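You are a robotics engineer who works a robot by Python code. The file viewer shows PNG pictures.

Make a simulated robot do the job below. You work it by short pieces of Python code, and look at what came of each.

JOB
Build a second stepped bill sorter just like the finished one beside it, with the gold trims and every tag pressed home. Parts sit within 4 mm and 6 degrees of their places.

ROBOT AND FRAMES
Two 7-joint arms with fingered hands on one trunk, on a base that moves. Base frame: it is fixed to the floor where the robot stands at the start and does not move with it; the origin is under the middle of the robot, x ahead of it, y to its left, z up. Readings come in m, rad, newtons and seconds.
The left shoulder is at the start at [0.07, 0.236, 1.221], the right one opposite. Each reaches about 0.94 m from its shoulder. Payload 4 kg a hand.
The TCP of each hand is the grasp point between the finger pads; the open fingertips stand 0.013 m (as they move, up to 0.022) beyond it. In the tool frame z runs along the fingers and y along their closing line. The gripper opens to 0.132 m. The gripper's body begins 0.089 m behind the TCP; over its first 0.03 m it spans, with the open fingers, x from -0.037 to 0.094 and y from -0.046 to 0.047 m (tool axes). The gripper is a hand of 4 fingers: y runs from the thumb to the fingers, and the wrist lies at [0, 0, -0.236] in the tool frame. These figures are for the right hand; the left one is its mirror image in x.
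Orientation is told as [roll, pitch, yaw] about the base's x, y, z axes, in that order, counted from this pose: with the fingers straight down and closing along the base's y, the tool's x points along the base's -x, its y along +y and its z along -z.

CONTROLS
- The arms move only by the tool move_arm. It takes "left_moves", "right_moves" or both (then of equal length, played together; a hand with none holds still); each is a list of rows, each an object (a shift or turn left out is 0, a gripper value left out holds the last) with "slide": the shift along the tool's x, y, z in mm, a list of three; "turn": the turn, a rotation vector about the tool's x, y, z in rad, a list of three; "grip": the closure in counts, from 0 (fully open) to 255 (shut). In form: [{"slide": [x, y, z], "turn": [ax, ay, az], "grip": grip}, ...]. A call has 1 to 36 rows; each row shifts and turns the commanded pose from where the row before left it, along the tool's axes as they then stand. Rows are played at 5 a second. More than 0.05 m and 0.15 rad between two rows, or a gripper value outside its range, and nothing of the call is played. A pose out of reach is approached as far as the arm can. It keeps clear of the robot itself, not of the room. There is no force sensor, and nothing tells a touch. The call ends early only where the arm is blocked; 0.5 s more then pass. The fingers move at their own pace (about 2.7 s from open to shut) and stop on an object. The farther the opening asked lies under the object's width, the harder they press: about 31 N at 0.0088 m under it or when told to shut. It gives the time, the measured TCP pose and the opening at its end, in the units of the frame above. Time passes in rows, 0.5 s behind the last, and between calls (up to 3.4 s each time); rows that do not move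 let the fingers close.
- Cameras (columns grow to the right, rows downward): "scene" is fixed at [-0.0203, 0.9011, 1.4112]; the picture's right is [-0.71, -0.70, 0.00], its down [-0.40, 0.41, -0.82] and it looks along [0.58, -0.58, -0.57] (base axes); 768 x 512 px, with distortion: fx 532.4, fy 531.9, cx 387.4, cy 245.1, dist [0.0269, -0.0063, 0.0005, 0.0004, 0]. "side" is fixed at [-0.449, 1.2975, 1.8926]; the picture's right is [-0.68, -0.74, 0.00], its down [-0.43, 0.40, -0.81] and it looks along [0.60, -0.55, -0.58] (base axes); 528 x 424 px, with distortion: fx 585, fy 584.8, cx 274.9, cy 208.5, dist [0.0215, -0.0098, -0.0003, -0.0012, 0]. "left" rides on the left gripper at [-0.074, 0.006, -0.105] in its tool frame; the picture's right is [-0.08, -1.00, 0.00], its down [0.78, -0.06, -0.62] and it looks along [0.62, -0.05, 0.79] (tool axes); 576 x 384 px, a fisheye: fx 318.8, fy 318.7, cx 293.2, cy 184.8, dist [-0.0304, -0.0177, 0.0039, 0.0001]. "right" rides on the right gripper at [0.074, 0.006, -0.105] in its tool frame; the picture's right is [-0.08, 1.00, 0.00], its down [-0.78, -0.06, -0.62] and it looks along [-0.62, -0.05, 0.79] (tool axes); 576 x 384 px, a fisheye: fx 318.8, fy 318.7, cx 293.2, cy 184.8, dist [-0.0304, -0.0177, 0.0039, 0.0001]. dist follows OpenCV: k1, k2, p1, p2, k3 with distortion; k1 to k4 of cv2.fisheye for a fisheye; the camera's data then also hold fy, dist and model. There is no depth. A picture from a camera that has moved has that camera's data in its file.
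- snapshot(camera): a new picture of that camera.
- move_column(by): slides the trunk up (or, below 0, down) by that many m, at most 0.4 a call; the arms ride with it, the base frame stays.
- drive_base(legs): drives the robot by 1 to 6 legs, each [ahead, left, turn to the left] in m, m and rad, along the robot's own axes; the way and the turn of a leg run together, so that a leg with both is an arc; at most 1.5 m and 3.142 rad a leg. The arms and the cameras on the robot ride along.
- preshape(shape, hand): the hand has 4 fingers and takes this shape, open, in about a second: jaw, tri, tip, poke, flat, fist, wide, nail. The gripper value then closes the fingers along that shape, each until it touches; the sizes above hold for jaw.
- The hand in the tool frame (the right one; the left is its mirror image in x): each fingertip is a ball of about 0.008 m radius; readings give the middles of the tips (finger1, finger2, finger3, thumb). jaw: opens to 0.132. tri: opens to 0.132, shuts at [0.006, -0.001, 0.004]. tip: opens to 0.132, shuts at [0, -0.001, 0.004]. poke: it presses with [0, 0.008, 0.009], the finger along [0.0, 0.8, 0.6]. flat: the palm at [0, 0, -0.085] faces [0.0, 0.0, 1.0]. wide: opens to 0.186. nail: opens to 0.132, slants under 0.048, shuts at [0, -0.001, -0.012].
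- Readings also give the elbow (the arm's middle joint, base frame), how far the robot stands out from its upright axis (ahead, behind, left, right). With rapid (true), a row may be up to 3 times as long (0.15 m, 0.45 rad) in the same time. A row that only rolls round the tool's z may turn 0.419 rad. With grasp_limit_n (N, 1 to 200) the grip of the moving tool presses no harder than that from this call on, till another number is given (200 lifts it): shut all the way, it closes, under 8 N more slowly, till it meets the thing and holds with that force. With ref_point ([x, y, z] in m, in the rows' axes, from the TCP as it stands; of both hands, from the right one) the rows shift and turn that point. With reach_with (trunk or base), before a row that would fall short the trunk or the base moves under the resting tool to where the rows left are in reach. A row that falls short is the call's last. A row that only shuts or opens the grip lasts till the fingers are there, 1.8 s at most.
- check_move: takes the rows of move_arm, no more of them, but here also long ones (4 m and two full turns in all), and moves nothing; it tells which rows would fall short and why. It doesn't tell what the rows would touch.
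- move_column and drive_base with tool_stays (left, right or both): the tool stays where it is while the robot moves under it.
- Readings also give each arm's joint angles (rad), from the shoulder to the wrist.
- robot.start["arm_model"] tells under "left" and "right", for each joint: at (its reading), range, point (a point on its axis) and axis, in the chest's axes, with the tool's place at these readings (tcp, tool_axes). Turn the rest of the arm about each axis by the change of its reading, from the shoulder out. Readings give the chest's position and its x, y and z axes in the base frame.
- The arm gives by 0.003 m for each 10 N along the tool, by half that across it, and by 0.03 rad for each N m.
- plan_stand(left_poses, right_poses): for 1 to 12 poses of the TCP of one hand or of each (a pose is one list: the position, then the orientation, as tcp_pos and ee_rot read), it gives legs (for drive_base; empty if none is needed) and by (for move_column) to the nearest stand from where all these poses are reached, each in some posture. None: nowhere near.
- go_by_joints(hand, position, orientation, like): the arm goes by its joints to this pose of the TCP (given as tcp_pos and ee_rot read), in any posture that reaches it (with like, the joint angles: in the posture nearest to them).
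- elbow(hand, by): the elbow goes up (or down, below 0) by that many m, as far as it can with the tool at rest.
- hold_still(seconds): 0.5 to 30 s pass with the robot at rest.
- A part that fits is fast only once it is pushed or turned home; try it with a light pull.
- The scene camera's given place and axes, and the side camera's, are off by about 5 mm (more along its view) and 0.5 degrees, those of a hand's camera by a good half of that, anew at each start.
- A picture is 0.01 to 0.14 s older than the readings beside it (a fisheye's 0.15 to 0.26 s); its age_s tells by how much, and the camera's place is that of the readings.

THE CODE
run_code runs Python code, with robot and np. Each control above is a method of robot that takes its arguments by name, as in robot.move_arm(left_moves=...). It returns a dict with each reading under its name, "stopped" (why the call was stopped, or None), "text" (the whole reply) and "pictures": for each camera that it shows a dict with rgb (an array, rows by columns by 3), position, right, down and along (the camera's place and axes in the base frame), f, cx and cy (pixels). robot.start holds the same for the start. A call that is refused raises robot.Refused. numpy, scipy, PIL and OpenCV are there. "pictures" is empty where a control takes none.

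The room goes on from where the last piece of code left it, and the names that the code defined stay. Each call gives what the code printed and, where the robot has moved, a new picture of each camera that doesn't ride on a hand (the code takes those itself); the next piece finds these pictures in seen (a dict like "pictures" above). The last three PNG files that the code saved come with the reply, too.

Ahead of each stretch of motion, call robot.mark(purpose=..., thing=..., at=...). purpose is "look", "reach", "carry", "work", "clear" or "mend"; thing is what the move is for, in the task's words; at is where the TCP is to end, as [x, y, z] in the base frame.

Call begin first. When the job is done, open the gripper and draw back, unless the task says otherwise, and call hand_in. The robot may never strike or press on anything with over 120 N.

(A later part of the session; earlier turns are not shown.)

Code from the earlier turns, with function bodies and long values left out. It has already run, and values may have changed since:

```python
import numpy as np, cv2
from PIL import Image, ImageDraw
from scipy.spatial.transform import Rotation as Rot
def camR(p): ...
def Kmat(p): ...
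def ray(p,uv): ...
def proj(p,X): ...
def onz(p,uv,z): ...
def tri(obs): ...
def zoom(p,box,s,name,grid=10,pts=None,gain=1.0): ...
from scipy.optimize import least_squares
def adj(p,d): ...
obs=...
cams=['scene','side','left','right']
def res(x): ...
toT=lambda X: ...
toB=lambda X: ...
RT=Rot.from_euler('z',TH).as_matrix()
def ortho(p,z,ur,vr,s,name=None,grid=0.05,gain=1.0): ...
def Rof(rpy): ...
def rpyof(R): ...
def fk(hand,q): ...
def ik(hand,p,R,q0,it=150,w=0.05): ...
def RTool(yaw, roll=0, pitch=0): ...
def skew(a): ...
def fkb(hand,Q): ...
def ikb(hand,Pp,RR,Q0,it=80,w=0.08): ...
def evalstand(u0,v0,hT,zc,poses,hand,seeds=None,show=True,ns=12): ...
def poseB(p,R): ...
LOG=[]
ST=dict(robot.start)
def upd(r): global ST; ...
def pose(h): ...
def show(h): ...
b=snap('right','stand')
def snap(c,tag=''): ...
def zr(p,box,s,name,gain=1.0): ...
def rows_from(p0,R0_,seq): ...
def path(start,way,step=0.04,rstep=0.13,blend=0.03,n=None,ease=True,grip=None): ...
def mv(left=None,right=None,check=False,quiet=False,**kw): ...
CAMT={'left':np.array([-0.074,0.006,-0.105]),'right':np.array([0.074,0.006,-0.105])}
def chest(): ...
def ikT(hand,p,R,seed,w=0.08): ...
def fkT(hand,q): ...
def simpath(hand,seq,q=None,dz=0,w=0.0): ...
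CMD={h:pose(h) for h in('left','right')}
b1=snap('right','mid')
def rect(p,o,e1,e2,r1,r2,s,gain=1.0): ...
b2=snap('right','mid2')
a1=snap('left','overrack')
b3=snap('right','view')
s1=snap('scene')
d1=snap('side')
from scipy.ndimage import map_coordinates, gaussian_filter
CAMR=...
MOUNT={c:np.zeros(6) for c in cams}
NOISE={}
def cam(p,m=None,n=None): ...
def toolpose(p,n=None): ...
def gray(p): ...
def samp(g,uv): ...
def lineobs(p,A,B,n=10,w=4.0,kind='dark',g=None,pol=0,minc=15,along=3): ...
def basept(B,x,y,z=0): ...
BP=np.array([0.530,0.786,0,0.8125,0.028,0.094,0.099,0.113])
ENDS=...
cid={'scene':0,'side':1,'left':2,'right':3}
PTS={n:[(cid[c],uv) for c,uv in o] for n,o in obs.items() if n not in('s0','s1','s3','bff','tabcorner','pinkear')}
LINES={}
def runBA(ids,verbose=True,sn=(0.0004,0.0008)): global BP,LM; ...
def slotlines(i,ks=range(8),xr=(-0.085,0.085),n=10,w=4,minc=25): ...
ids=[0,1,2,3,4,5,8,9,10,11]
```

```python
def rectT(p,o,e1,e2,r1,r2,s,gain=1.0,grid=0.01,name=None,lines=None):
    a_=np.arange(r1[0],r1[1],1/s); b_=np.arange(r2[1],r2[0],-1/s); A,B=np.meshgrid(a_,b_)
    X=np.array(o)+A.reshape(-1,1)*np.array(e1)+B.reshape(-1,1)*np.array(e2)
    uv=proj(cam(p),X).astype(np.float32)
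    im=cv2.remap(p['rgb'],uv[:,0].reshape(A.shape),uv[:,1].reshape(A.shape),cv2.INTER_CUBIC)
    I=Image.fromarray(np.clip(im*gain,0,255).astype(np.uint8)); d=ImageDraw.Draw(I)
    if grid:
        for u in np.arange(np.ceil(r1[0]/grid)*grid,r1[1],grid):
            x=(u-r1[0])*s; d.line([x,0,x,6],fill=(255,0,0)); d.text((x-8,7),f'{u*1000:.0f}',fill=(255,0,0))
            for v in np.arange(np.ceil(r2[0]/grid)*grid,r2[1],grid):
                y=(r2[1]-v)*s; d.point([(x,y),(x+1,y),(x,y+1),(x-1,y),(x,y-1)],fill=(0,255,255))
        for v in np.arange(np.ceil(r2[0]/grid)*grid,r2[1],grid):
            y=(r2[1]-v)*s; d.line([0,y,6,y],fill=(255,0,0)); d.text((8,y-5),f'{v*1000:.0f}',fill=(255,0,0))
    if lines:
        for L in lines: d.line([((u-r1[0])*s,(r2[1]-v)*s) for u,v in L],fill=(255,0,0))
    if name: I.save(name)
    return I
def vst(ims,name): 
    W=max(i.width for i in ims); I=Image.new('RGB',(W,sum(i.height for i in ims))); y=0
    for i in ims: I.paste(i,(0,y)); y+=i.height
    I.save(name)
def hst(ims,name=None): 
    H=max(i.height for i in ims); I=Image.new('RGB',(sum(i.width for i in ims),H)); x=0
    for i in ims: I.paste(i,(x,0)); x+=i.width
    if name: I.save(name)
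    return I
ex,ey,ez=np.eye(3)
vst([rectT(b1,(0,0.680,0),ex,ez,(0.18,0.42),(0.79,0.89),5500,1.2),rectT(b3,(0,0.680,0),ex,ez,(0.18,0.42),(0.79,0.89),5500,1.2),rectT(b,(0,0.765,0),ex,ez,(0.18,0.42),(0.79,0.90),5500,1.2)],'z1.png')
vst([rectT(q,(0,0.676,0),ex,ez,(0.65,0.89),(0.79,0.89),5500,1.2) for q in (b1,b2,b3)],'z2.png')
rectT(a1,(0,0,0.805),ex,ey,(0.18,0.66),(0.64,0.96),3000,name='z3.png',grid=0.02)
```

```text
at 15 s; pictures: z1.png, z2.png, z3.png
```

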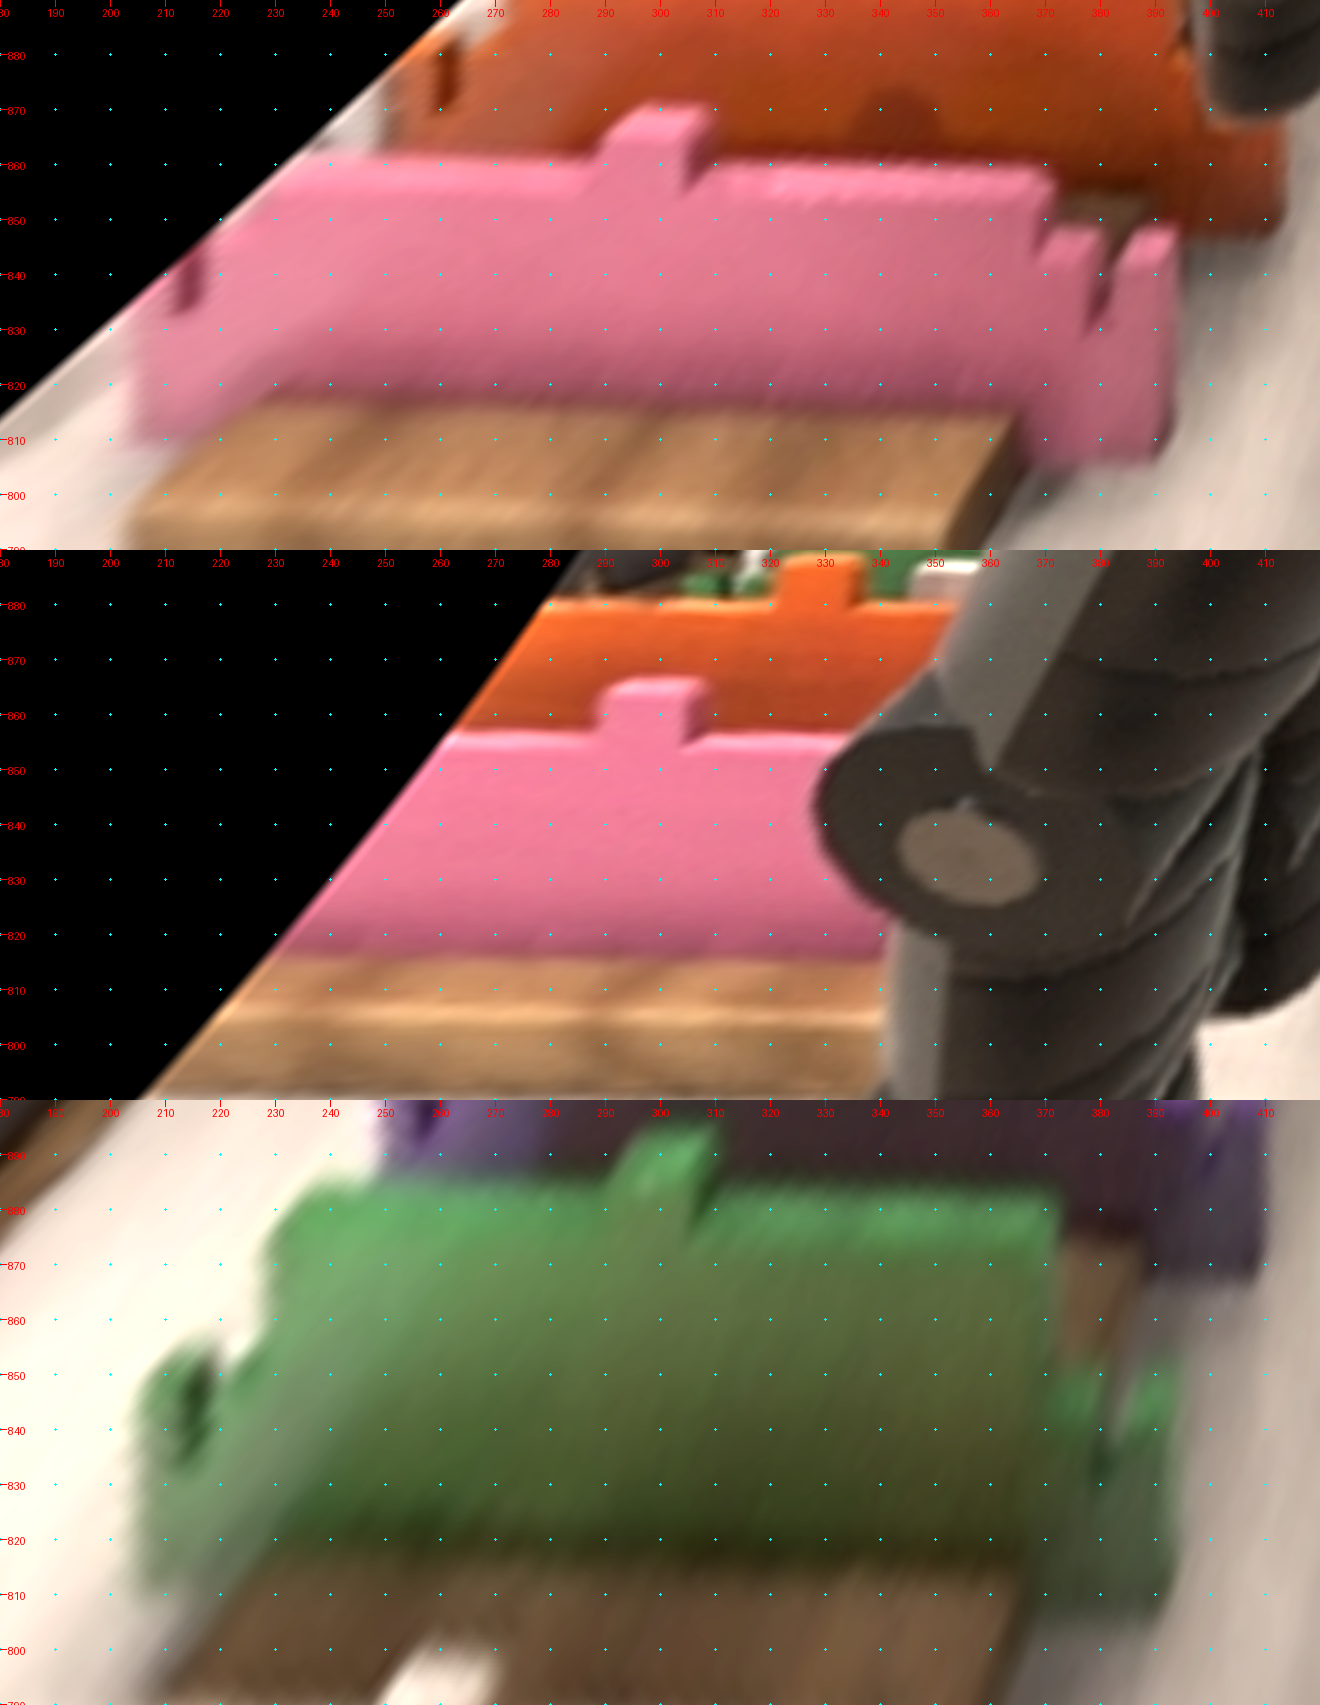

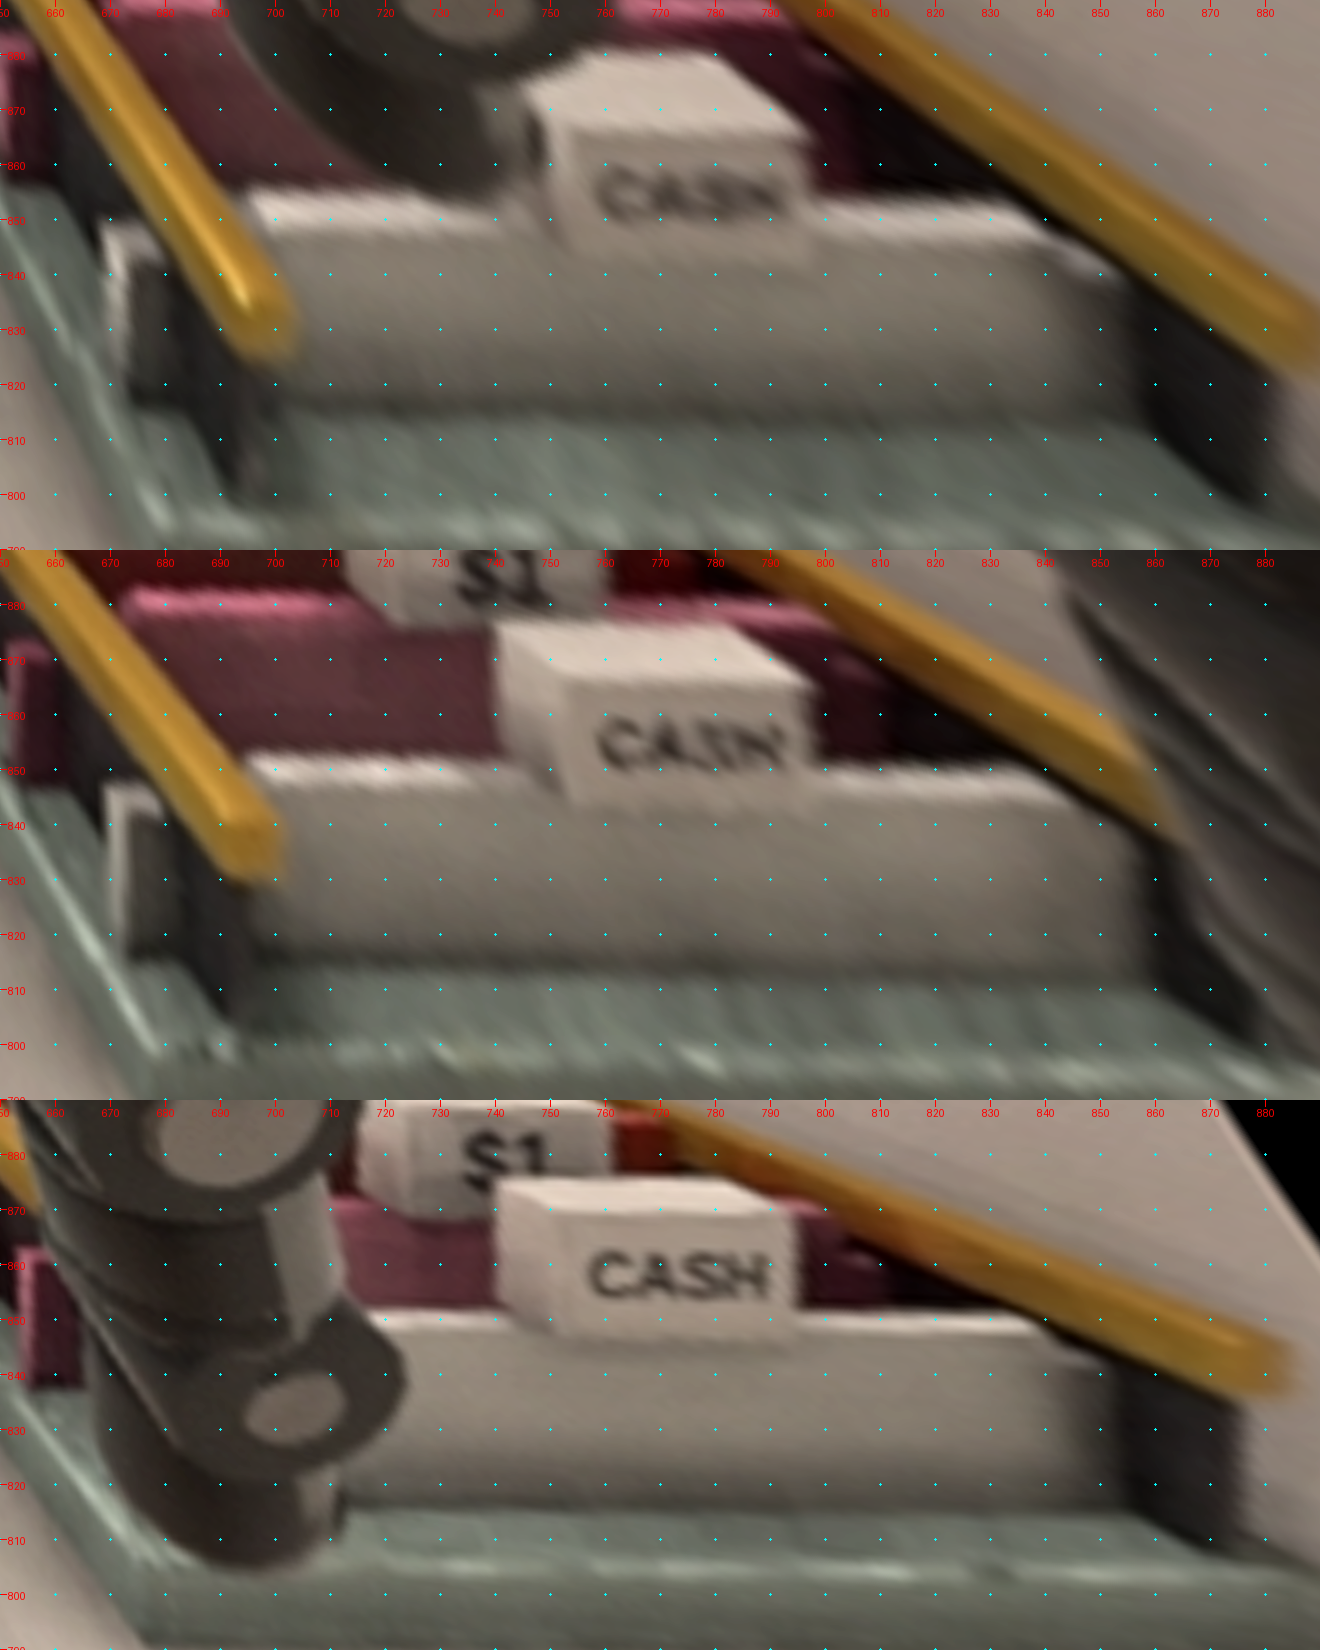

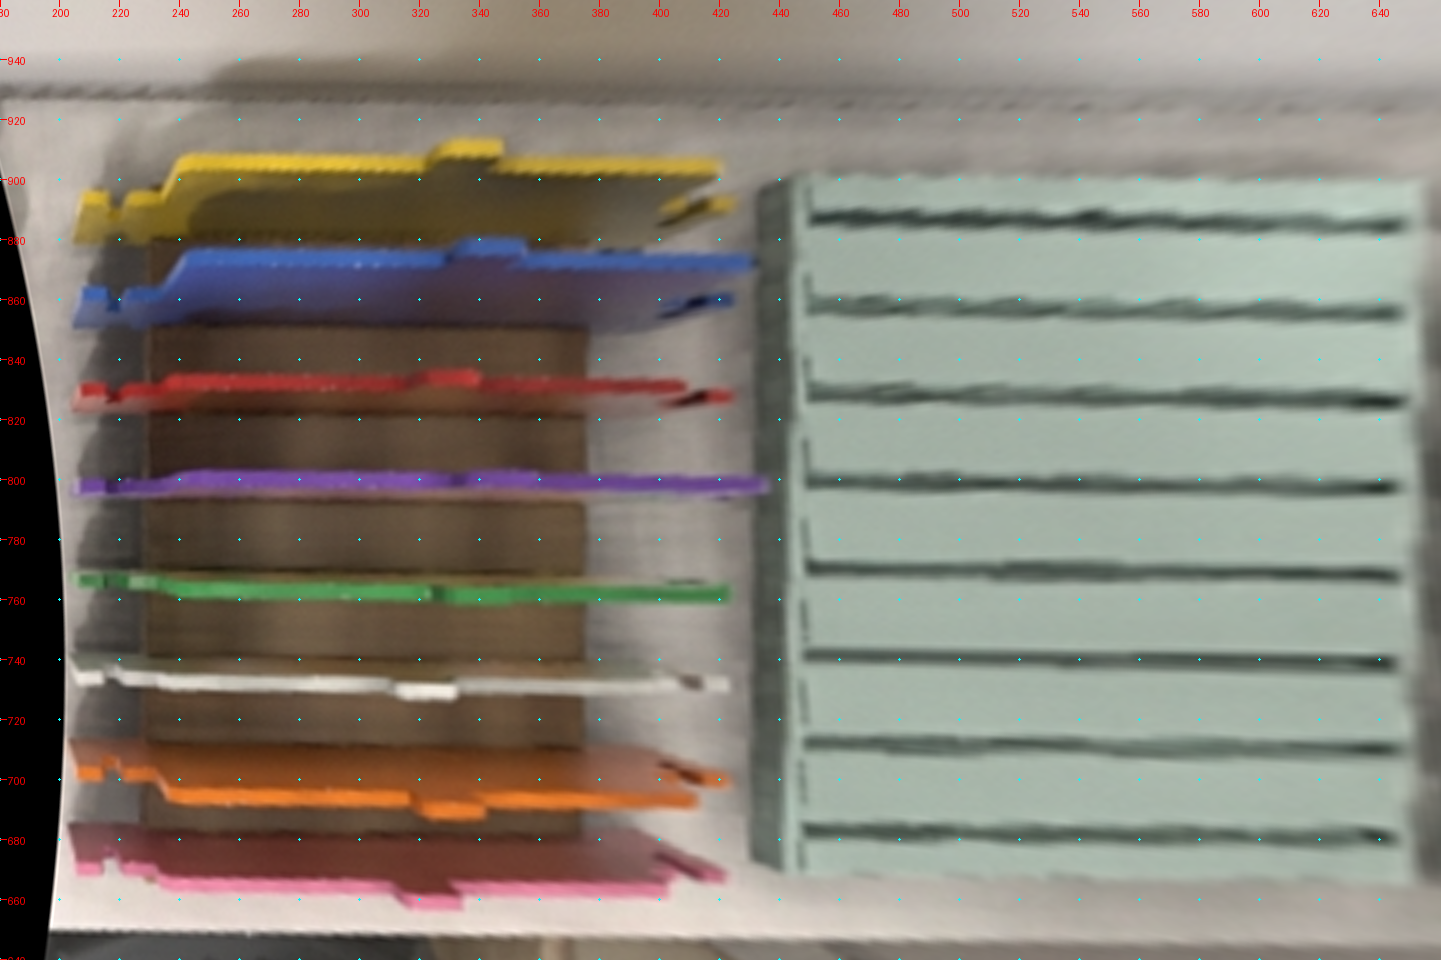

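```python
pL,RL=pose('left')
hst([rectT(s1,pL+[-0.02,0,0],-ey,ez,(-0.11,0.11),(-0.03,0.30),3500,1.3),rectT(d1,pL+[-0.02,0,0],-ey,ez,(-0.11,0.11),(-0.03,0.30),3500,1.3)],'z1.png')
hst([rectT(b,(0,0,0.801),ex,ey,(0.40,0.70),(0.88,0.96),5000,1.3)],'z2.png')
vst([rectT(q,(0,0,0.801),ex,ey,(0.40,0.70),(0.88,0.96),5000,1.3) for q in (b,b1,b3,a1)],'z2.png')
hst([rectT(q,(0.88,0,0),-ey,ez,(-0.99,-0.87),(0.78,1.15),2500,1.3) for q in (LOG[0],LOG[1],LOG[3],b,b2,b3,a1)],'z3.png')
```

```text
at 15 s; pictures: z1.png, z2.png
```

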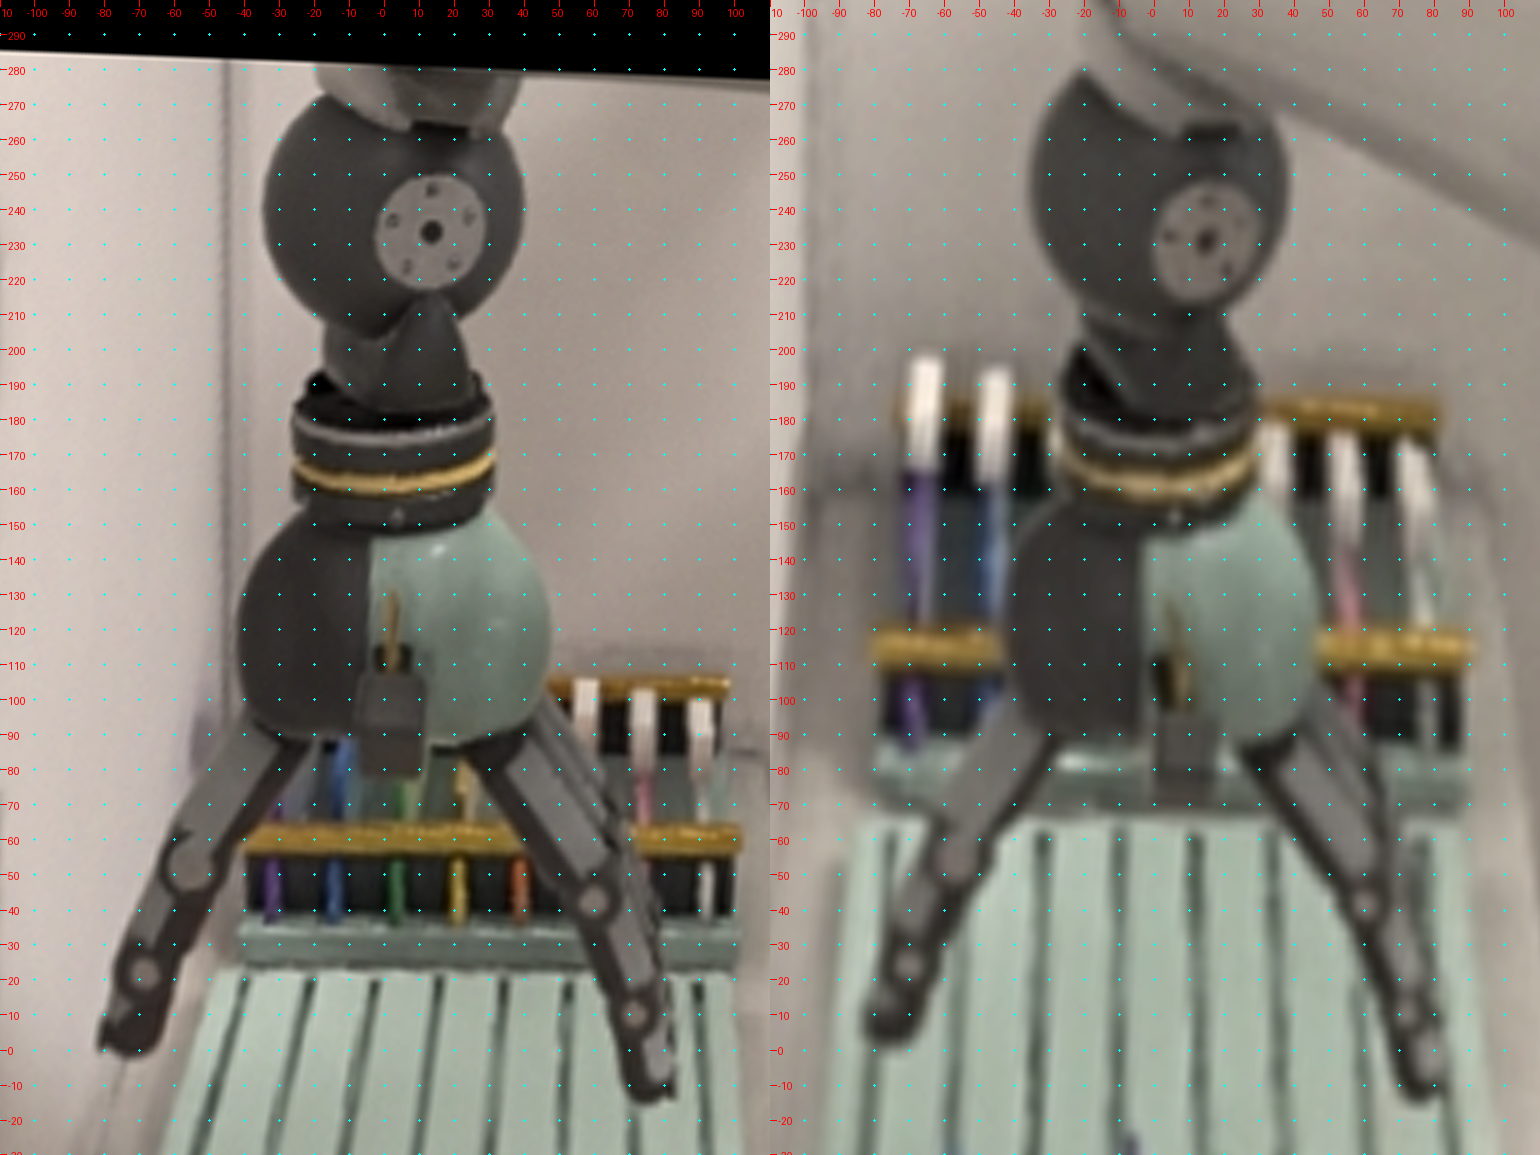

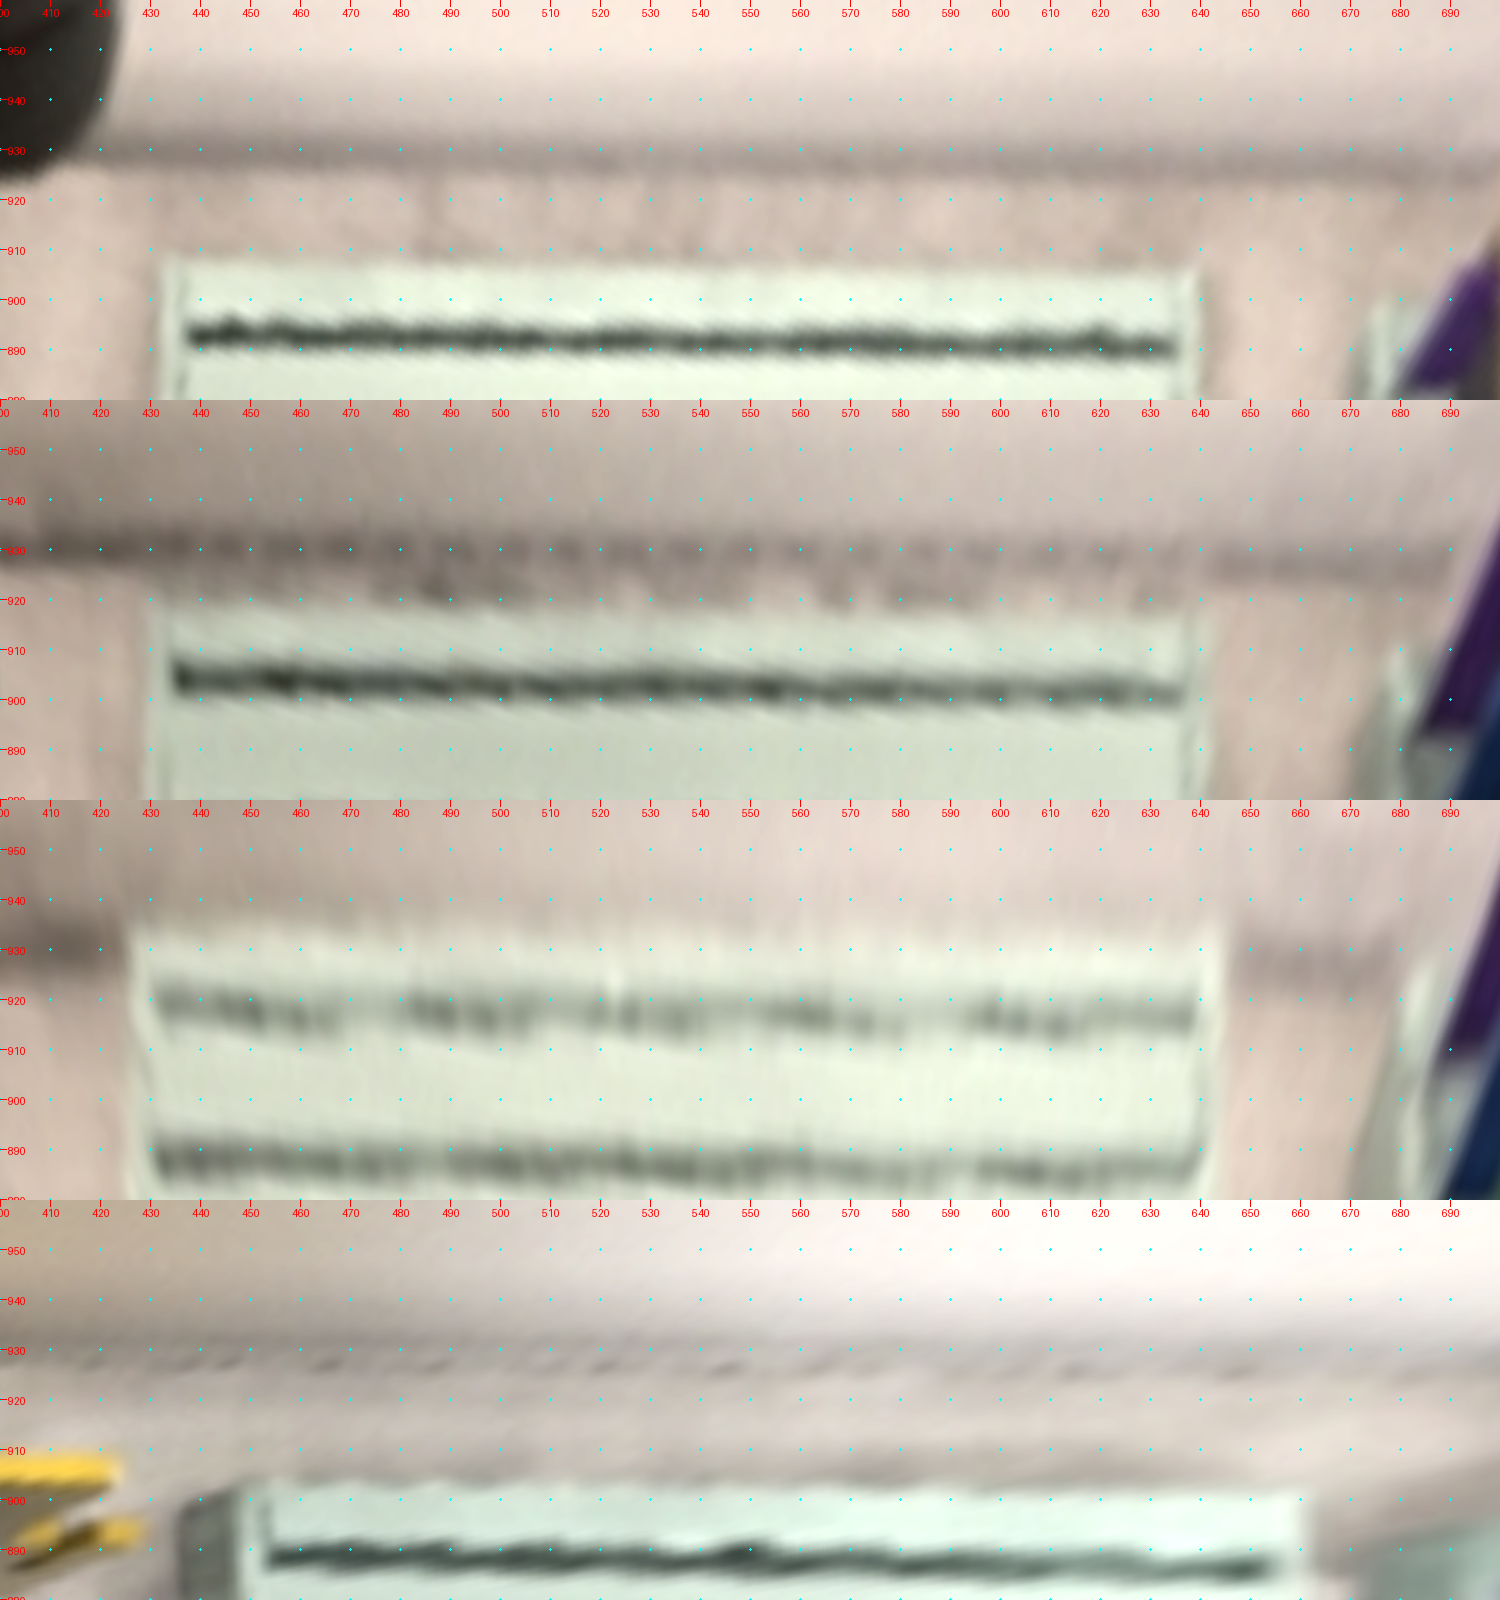

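```python
YAW=180-0.68
def hold(seq,n): return seq+[[seq[-1][0],seq[-1][1],None] for _ in range(n)]
tg=np.array([0.298,0.7962,0.922])
robot.mark(purpose='reach',thing='purple divider',at=list(toB([0.298,0.796,0.882])))
mv(left=path(CMD['left'],[(tg,RTool(YAW))],n=11,grip=228))
print(ST['left_fingertips'])
```

```text
left T [0.2991 0.7957 0.9214] rpyT [  0.23   0.06 179.44] gap 0.0165 q [1.951, 0.977, -2.206, 1.861, -1.211, 0.113, -0.3] elb [0.06 0.67 1.33]
   err mm [ 1.1 -0.5 -0.6] deg [-0.23 -0.05  0.12] rows 11 t 18.0
[[-0.0228, 0.0121, 0.0043], [-0.0003, 0.012, 0.0052], [0.0224, 0.0122, 0.004], [-0.0001, -0.0162, 0.0024]]
at 18 s; pictures: scene, side
```

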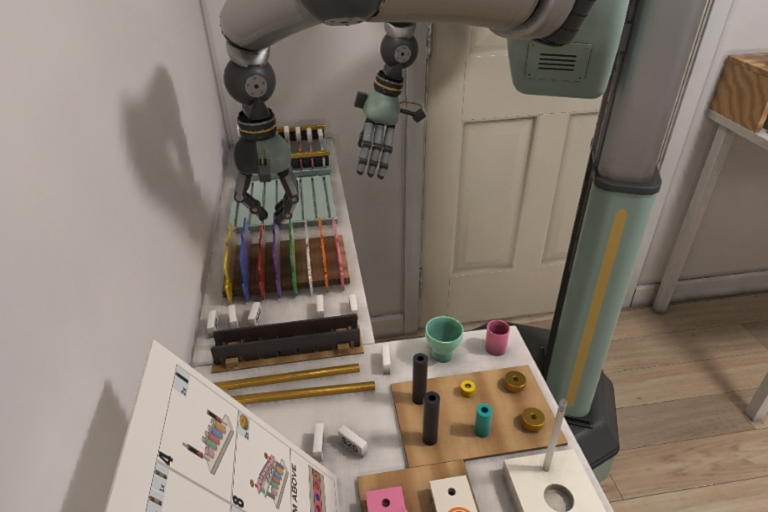

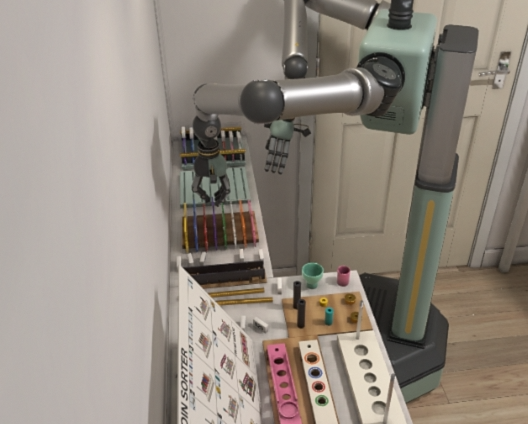

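```python
a2=snap('left','hover purple'); s2=snap('scene'); b4=snap('right','view')
print(toolpose(a2)[0],np.degrees(rpyof(toolpose(a2)[1])))
zoom(a2,(0,0,576,384),2,'z1.png',grid=50)
pL,RL=toolpose(a2)
hst([rectT(s2,pL+[-0.0,0,0],-ey,ez,(-0.08,0.12),(-0.10,0.16),4500,1.3)],'z2.png')
```

```text
[0.2989 0.7949 0.9226] [  0.2415   0.0439 179.3238]
at 18 s; pictures: z1.png, z2.png
```

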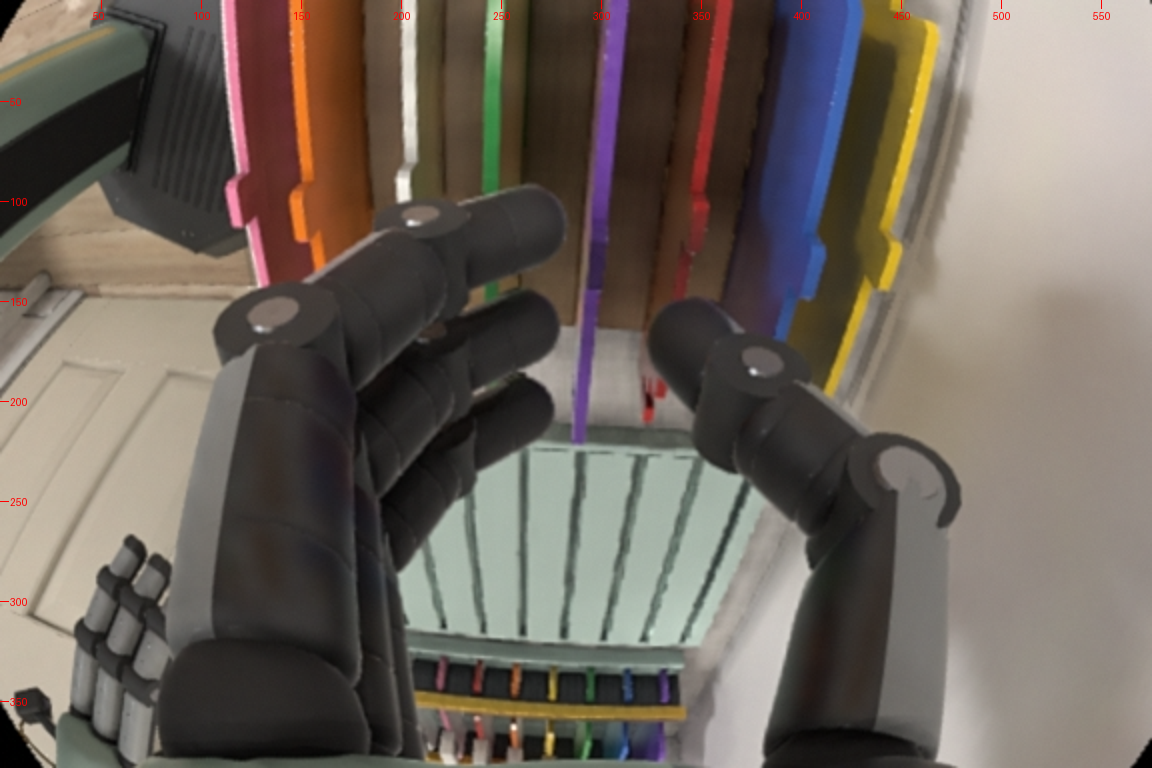

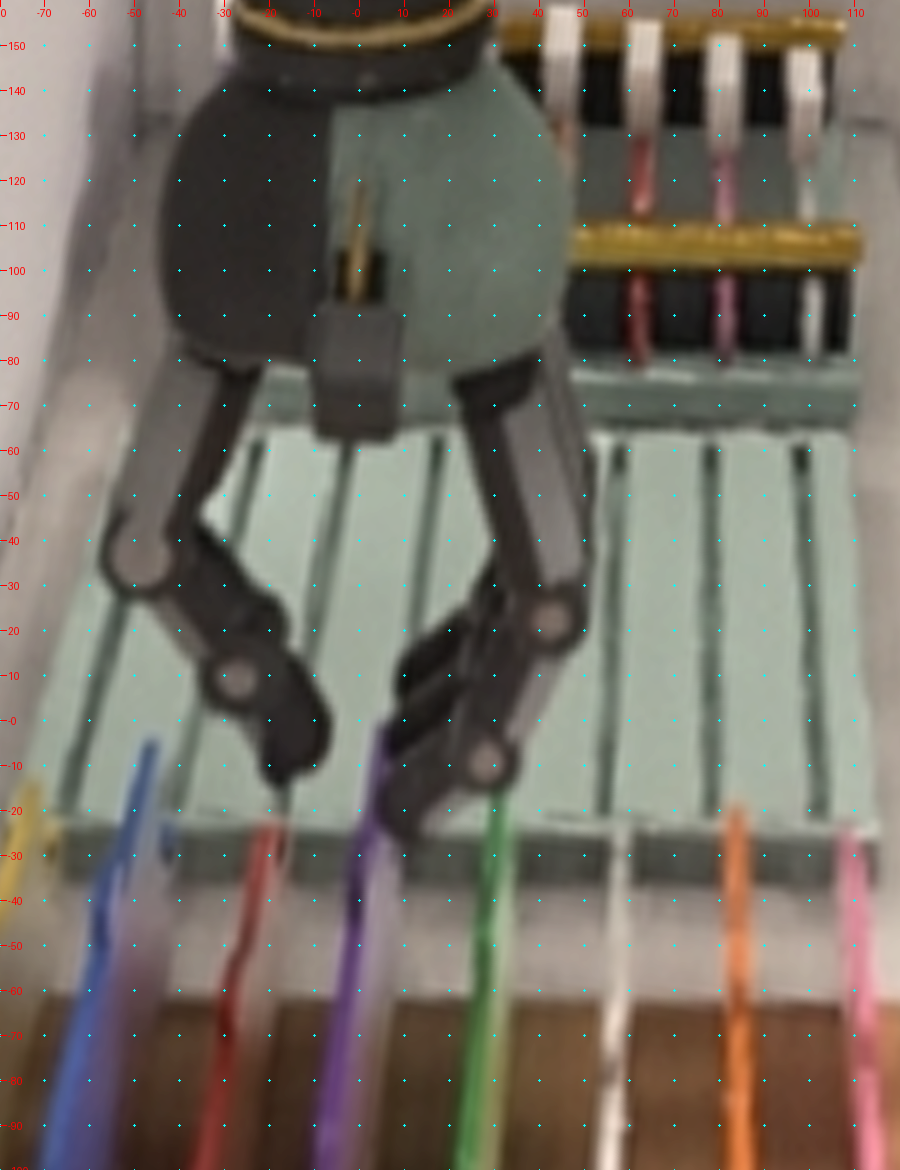

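```python
r=robot.check_move(left_moves=[{'slide':[0,0,0]}]); print(r['text']); print([k for k in r])
def camtool(p):
    q=cam(p,n=np.zeros(6)); tp,tR=toolpose(p,np.zeros(6)); q=dict(q); q['position']=tR.T@(q['position']-tp); q['right'],q['down'],q['along']=camR(q)@tR; return q
ct=camtool(a2); print(ct['position'])
tips=np.array(ST['left_fingertips']); pts=[]
for t in tips:
    d_=t-ct['position']; d_/=np.linalg.norm(d_); e1=np.cross(d_,[1,0,0]); e1/=np.linalg.norm(e1); e2=np.cross(d_,e1)
    pts+=list(proj(ct,[t]+[t+0.008*(np.cos(w)*e1+np.sin(w)*e2) for w in np.linspace(0,6.28,24)]))
zoom(a2,(170,70,420,250),6,'z1.png',pts=pts,gain=1.5)
def onx(c,uv,x):
    d_=ray(c,uv); return c['position']+d_*((x-c['position'][0])/d_[:,0])[:,None]
print('hubs',onx(ct,[(210,107),(136,157)],-0.032),onx(ct,[(380,181),(455,237)],-0.010))
hst([rectT(q,(0.88,0,0),-ey,ez,(-0.97,-0.89),(0.80,1.10),2500,1.3) for q in (LOG[0],LOG[1],LOG[3],b,b2,b3,a1)],'z2.png')
```

```text
every row is in reach
left fingertips at the last pose, as now bent (base frame): [[0.675, 0.485, 0.918], [0.694, 0.471, 0.918], [0.712, 0.458, 0.918], [0.71, 0.494, 0.92]]
['stopped', 'text', 'every row is in reach', 'left fingertips at the last pose, as now bent (base frame)', 'pictures']
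[-0.0732  0.0066 -0.1033]
hubs [[-0.032   0.0297 -0.0143]
 [-0.032   0.0424 -0.0436]] [[-0.01   -0.0281 -0.0178]
 [-0.01   -0.0481 -0.0441]]
at 18 s; pictures: scene, side, z1.png, z2.png
```

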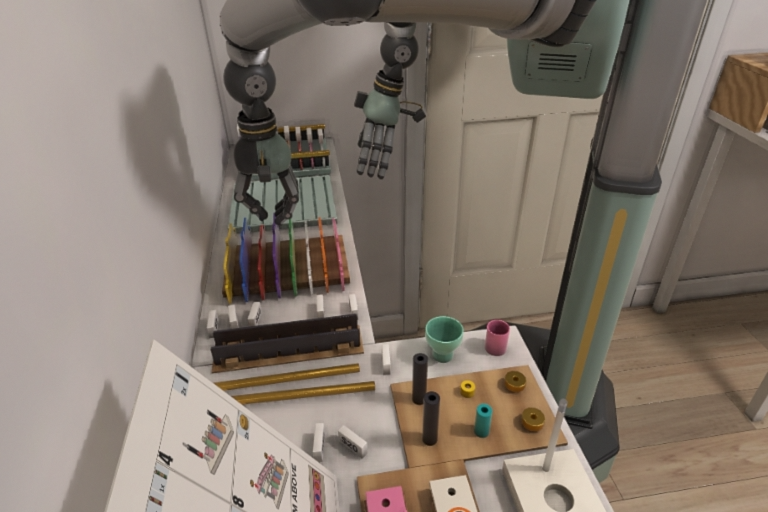

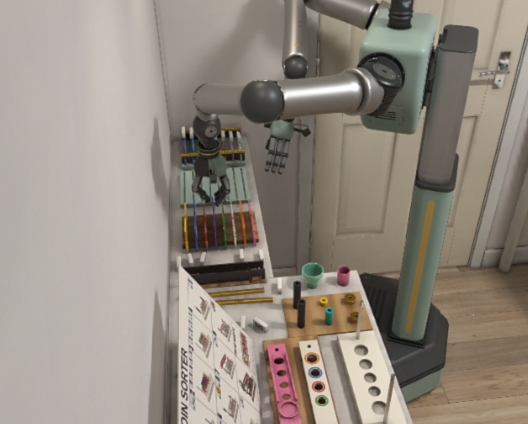

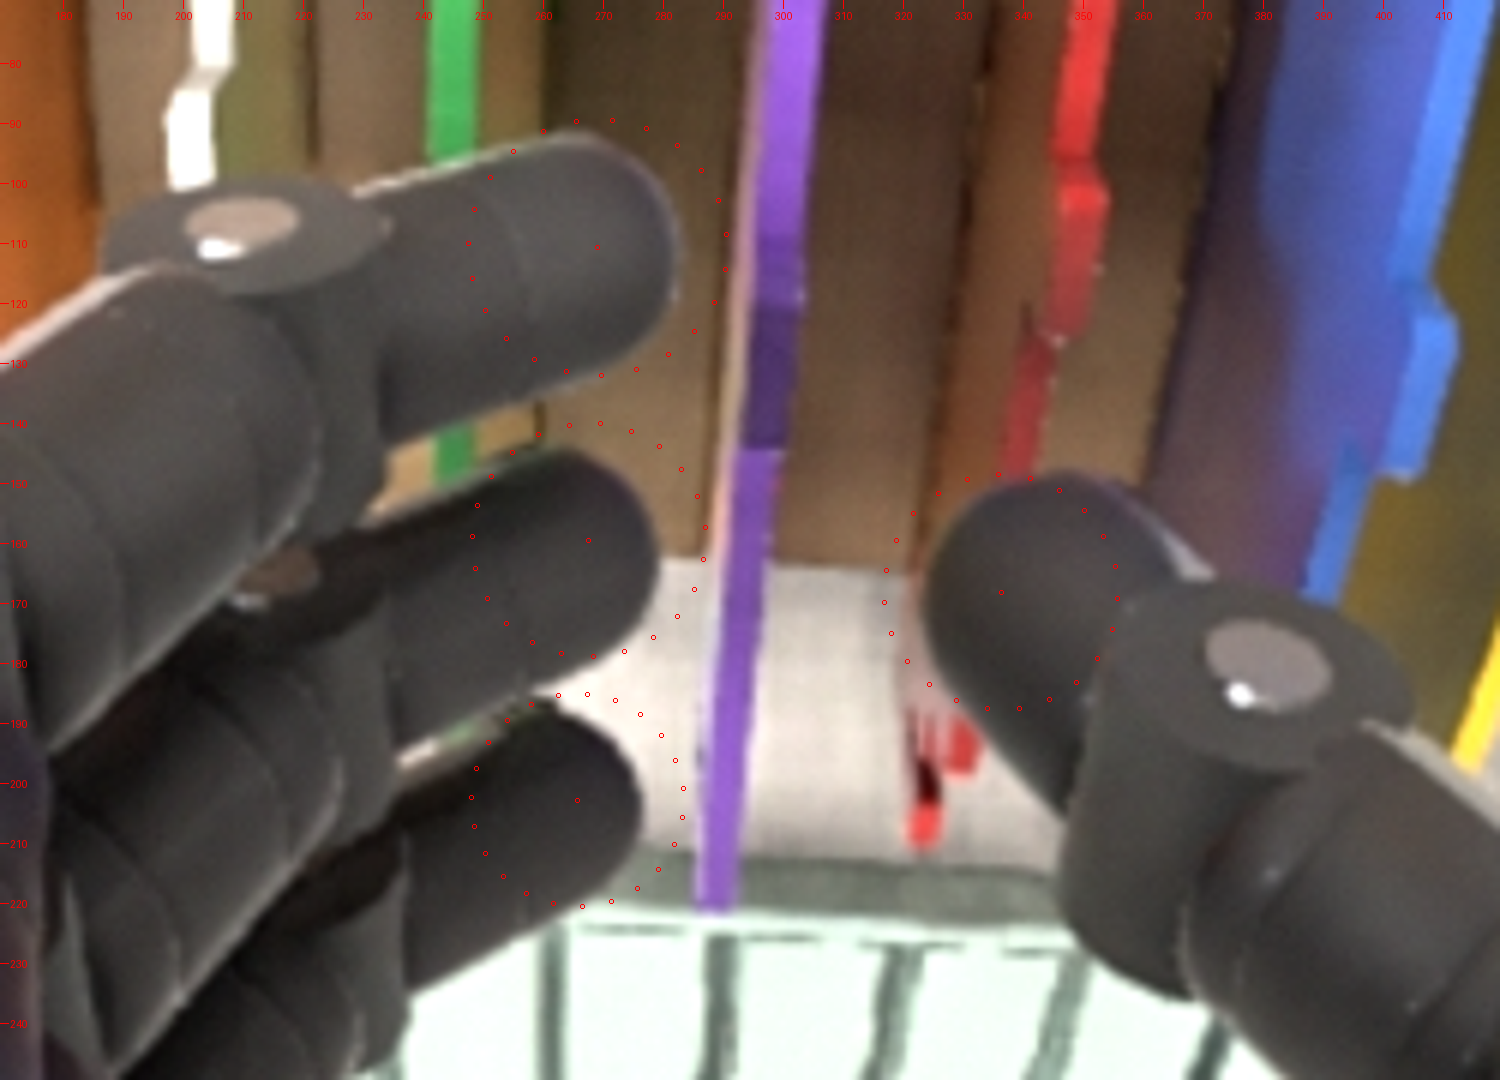

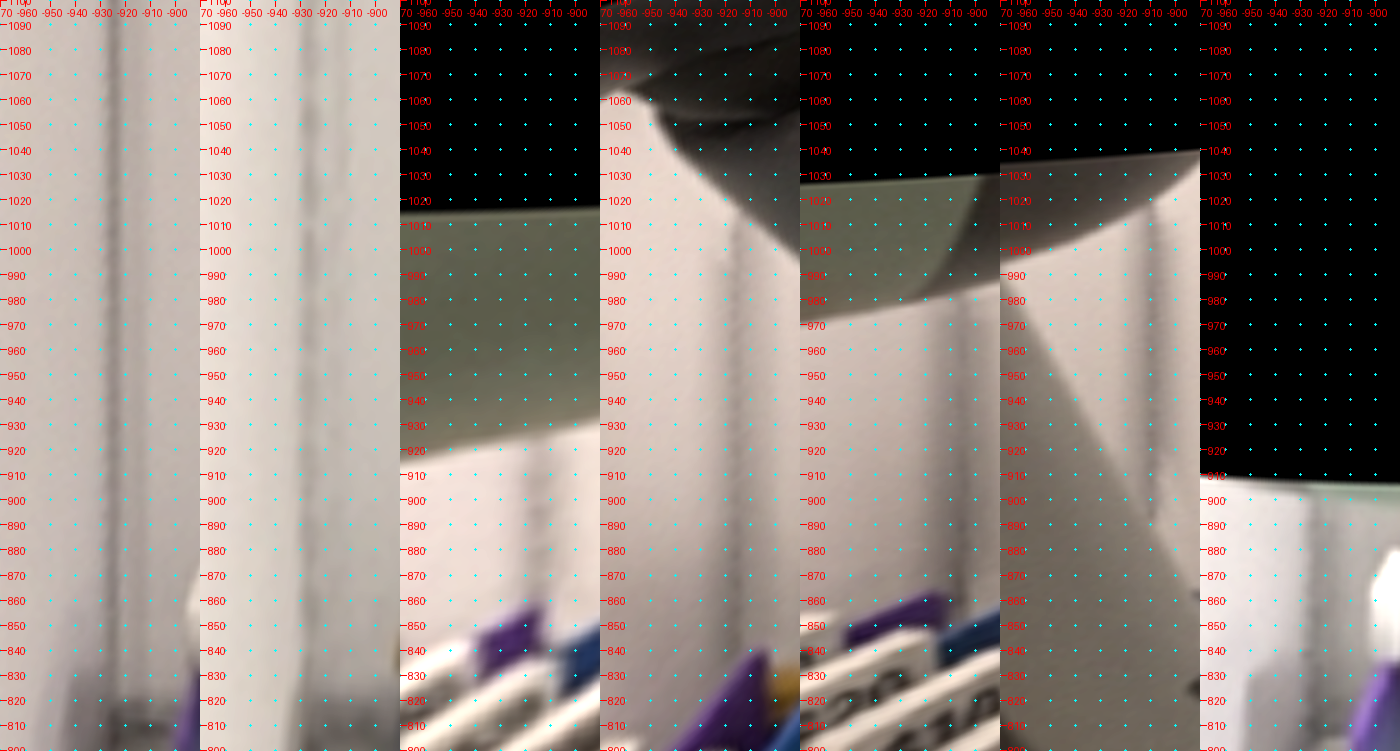

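```python
COL=['white','pink','red','orange','yellow','green','blue','purple']
RANK={'pink':0,'orange':1,'white':2,'green':3,'purple':4,'red':5,'blue':6,'yellow':7}
LINES[a2['id']]=slotlines(a2['id'],ks=[3,4,5],xr=(-0.085,0.085),n=8,w=5)
ids=[0,1,2,3,4,5,8,9,10,11,a2['id']]
# features: (pic, colour, feature, side, face(-1 front,0 mid), pixel)
F=[]
for c_,uv in dict(pink=(171.5,122.5),orange=(198,129.5),white=(233.3,123),red=(331,135.5),blue=(367.3,150.5),yellow=(396.5,147.3)).items(): F.append((10,c_,'tab',1,0,uv))
for c_,uv in dict(pink=(182.3,173),orange=(206.5,181),green=(262.5,191),purple=(292,201),red=(321.3,185.3),blue=(351.3,201.5),yellow=(377.3,196)).items(): F.append((10,c_,'main',1,0,uv))
for c_,uv in dict(pink=(188,185.5),orange=(212.5,188),white=(238,189.5),red=(316.7,195),blue=(342.5,196.5),yellow=(367,198)).items(): F.append((10,c_,'ear',1,0,uv))
for c_,uv in dict(pink=(173.5,6.3),orange=(205,4.5),white=(238,3.8),green=(273.7,5),purple=(309,7.3),red=(344,11.5),blue=(377.5,17),yellow=(408.5,23.5)).items(): F.append((10,c_,'ear',-1,0,uv))
i2=a2['id']
F+=[(i2,'purple','main',1,0,(288.5,221.5)),(i2,'red','main',1,0,(329.5,198.5)),(i2,'red','ear',1,0,(323.5,210.5)),(i2,'red','tab',1,0,(345.5,126.5)),(i2,'blue','tab',1,0,(403.5,149)),(i2,'purple','tab',1,0,(296.5,144))]
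for c_,uv in dict(yellow=(229.8,223),blue=(244.3,217),red=(261.3,224),purple=(274,212),green=(289.3,215),orange=(318.8,216.5),pink=(332.8,217.7)).items(): F.append((0,c_,'main',1,0,uv))
def fromrect(p,v,u,z): return tuple(proj(cam(p),[[u/1000,v,z/1000]])[0])
F+=[(8,'pink','tab',1,-1,fromrect(b1,0.68,304.5,864.3)),(8,'pink','tab',-1,-1,fromrect(b1,0.68,288.8,864.5)),(8,'pink','main',1,-1,fromrect(b1,0.68,368.5,853.5)),(8,'pink','ear',1,-1,fromrect(b1,0.68,390.5,843.3)),(8,'pink','bot',1,-1,fromrect(b1,0.68,390.5,805.8)),(8,'pink','bot',-1,-1,fromrect(b1,0.68,204,808.5)),
(11,'pink','tab',1,-1,fromrect(b3,0.68,304.5,864.3)),(11,'pink','tab',-1,-1,fromrect(b3,0.68,288.5,864.3)),
(5,'green','main',1,-1,fromrect(b,0.765,368.5,873.5)),(5,'green','bot',1,-1,fromrect(b,0.765,390.5,805.5)),(5,'green','bot',-1,-1,fromrect(b,0.765,204.5,809.5)),(5,'green','ear',1,-1,fromrect(b,0.765,390.8,843))]
def rackres(x,rep=False):
    G=x[:9]; PP=x[9:33].reshape(8,3); m=x[33:39]; r=[]
    Lm,Le,He,H0,dH,z0,yaw,Lt,Ht=G
    cs={i:cam(LOG[i],m=(MOUNT['left']+m) if LOG[i]['cam']=='left' else None) for i in set(f[0] for f in F)}
    for i,c_,ft,sd,fc,uv in F:
        k=COL.index(c_); H=H0+k*dH; xx,zz={'tab':(Lt,H+Ht),'main':(Lm,H),'ear':(Le,He),'bot':(Le,0)}[ft]
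        X=np.array([PP[k,0]+sd*xx,PP[k,1]+sd*xx*yaw+fc*0.002+PP[k,2]*zz,z0+zz]); e=proj(cs[i],X)[0]-uv; r+=list(e/0.5)
        if rep and abs(e).max()>0.8: print(i,c_,ft,sd,np.round(e,1))
    r+=list(PP[:,2]/0.02)+list((PP[:,0]-PP[:,0].mean())/0.001)+list(m[:3]/0.0012)+list(m[3:]/0.0025)
    return np.array(r)
runBA(ids,False); print(BP, MOUNT['left'])
x0=np.r_[0.071,0.094,0.037,0.043,0.005,0.807,-0.01,0.008,0.01,np.array([[0.298,0.682+0.0286*RANK[c_],0] for c_ in COL]).ravel(),np.zeros(6)]
sol=least_squares(rackres,x0,loss='soft_l1',x_scale=0.001); rackres(sol.x,True)
print('Lm,Le,He,H0,dH,z0,yaw,Lt,Ht',np.round(sol.x[:9]*1000,2)); print(np.round(sol.x[9:33].reshape(8,3)*1000,1)); print(np.round(sol.x[33:]*1000,2))
RG=sol.x[:9].copy(); RP=sol.x[9:33].reshape(8,3).copy()
vst([rectT(q,(0.697,0,0),-ey,ez,(-0.91,-0.65),(0.80,0.92),4500,1.3) for q in (b2,b1)],'z1.png')
```

```text
[ 0.5343  0.784  -0.0124  0.8155  0.0281  0.096   0.099   0.113 ] [-0.0009 -0.0004  0.0017 -0.0029 -0.0036  0.0003]
10 red main 1 [-0.9  0.9]
10 pink ear -1 [-1.1 -0.3]
14 red ear 1 [ 0.1 -1.2]
14 red tab 1 [ 0.6 -1. ]
0 pink main 1 [0.6 1.6]
Lm,Le,He,H0,dH,z0,yaw,Lt,Ht [ 71.16  94.7   37.43  41.55   5.05 805.9   -5.68   7.67  11.  ]
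[[296.6 738.9  -1.8]
 [295.9 682.8   0.1]
 [297.5 823.2  -3.8]
 [296.3 711.5 -11.7]
 [297.3 878.   20. ]
 [296.5 767.5  -3.8]
 [297.4 850.6  10.9]
 [296.8 795.    0.2]]
[ 0.13 -0.35 -0.58 -1.82 -0.42 -3.12]
at 18 s; pictures: z1.png
```

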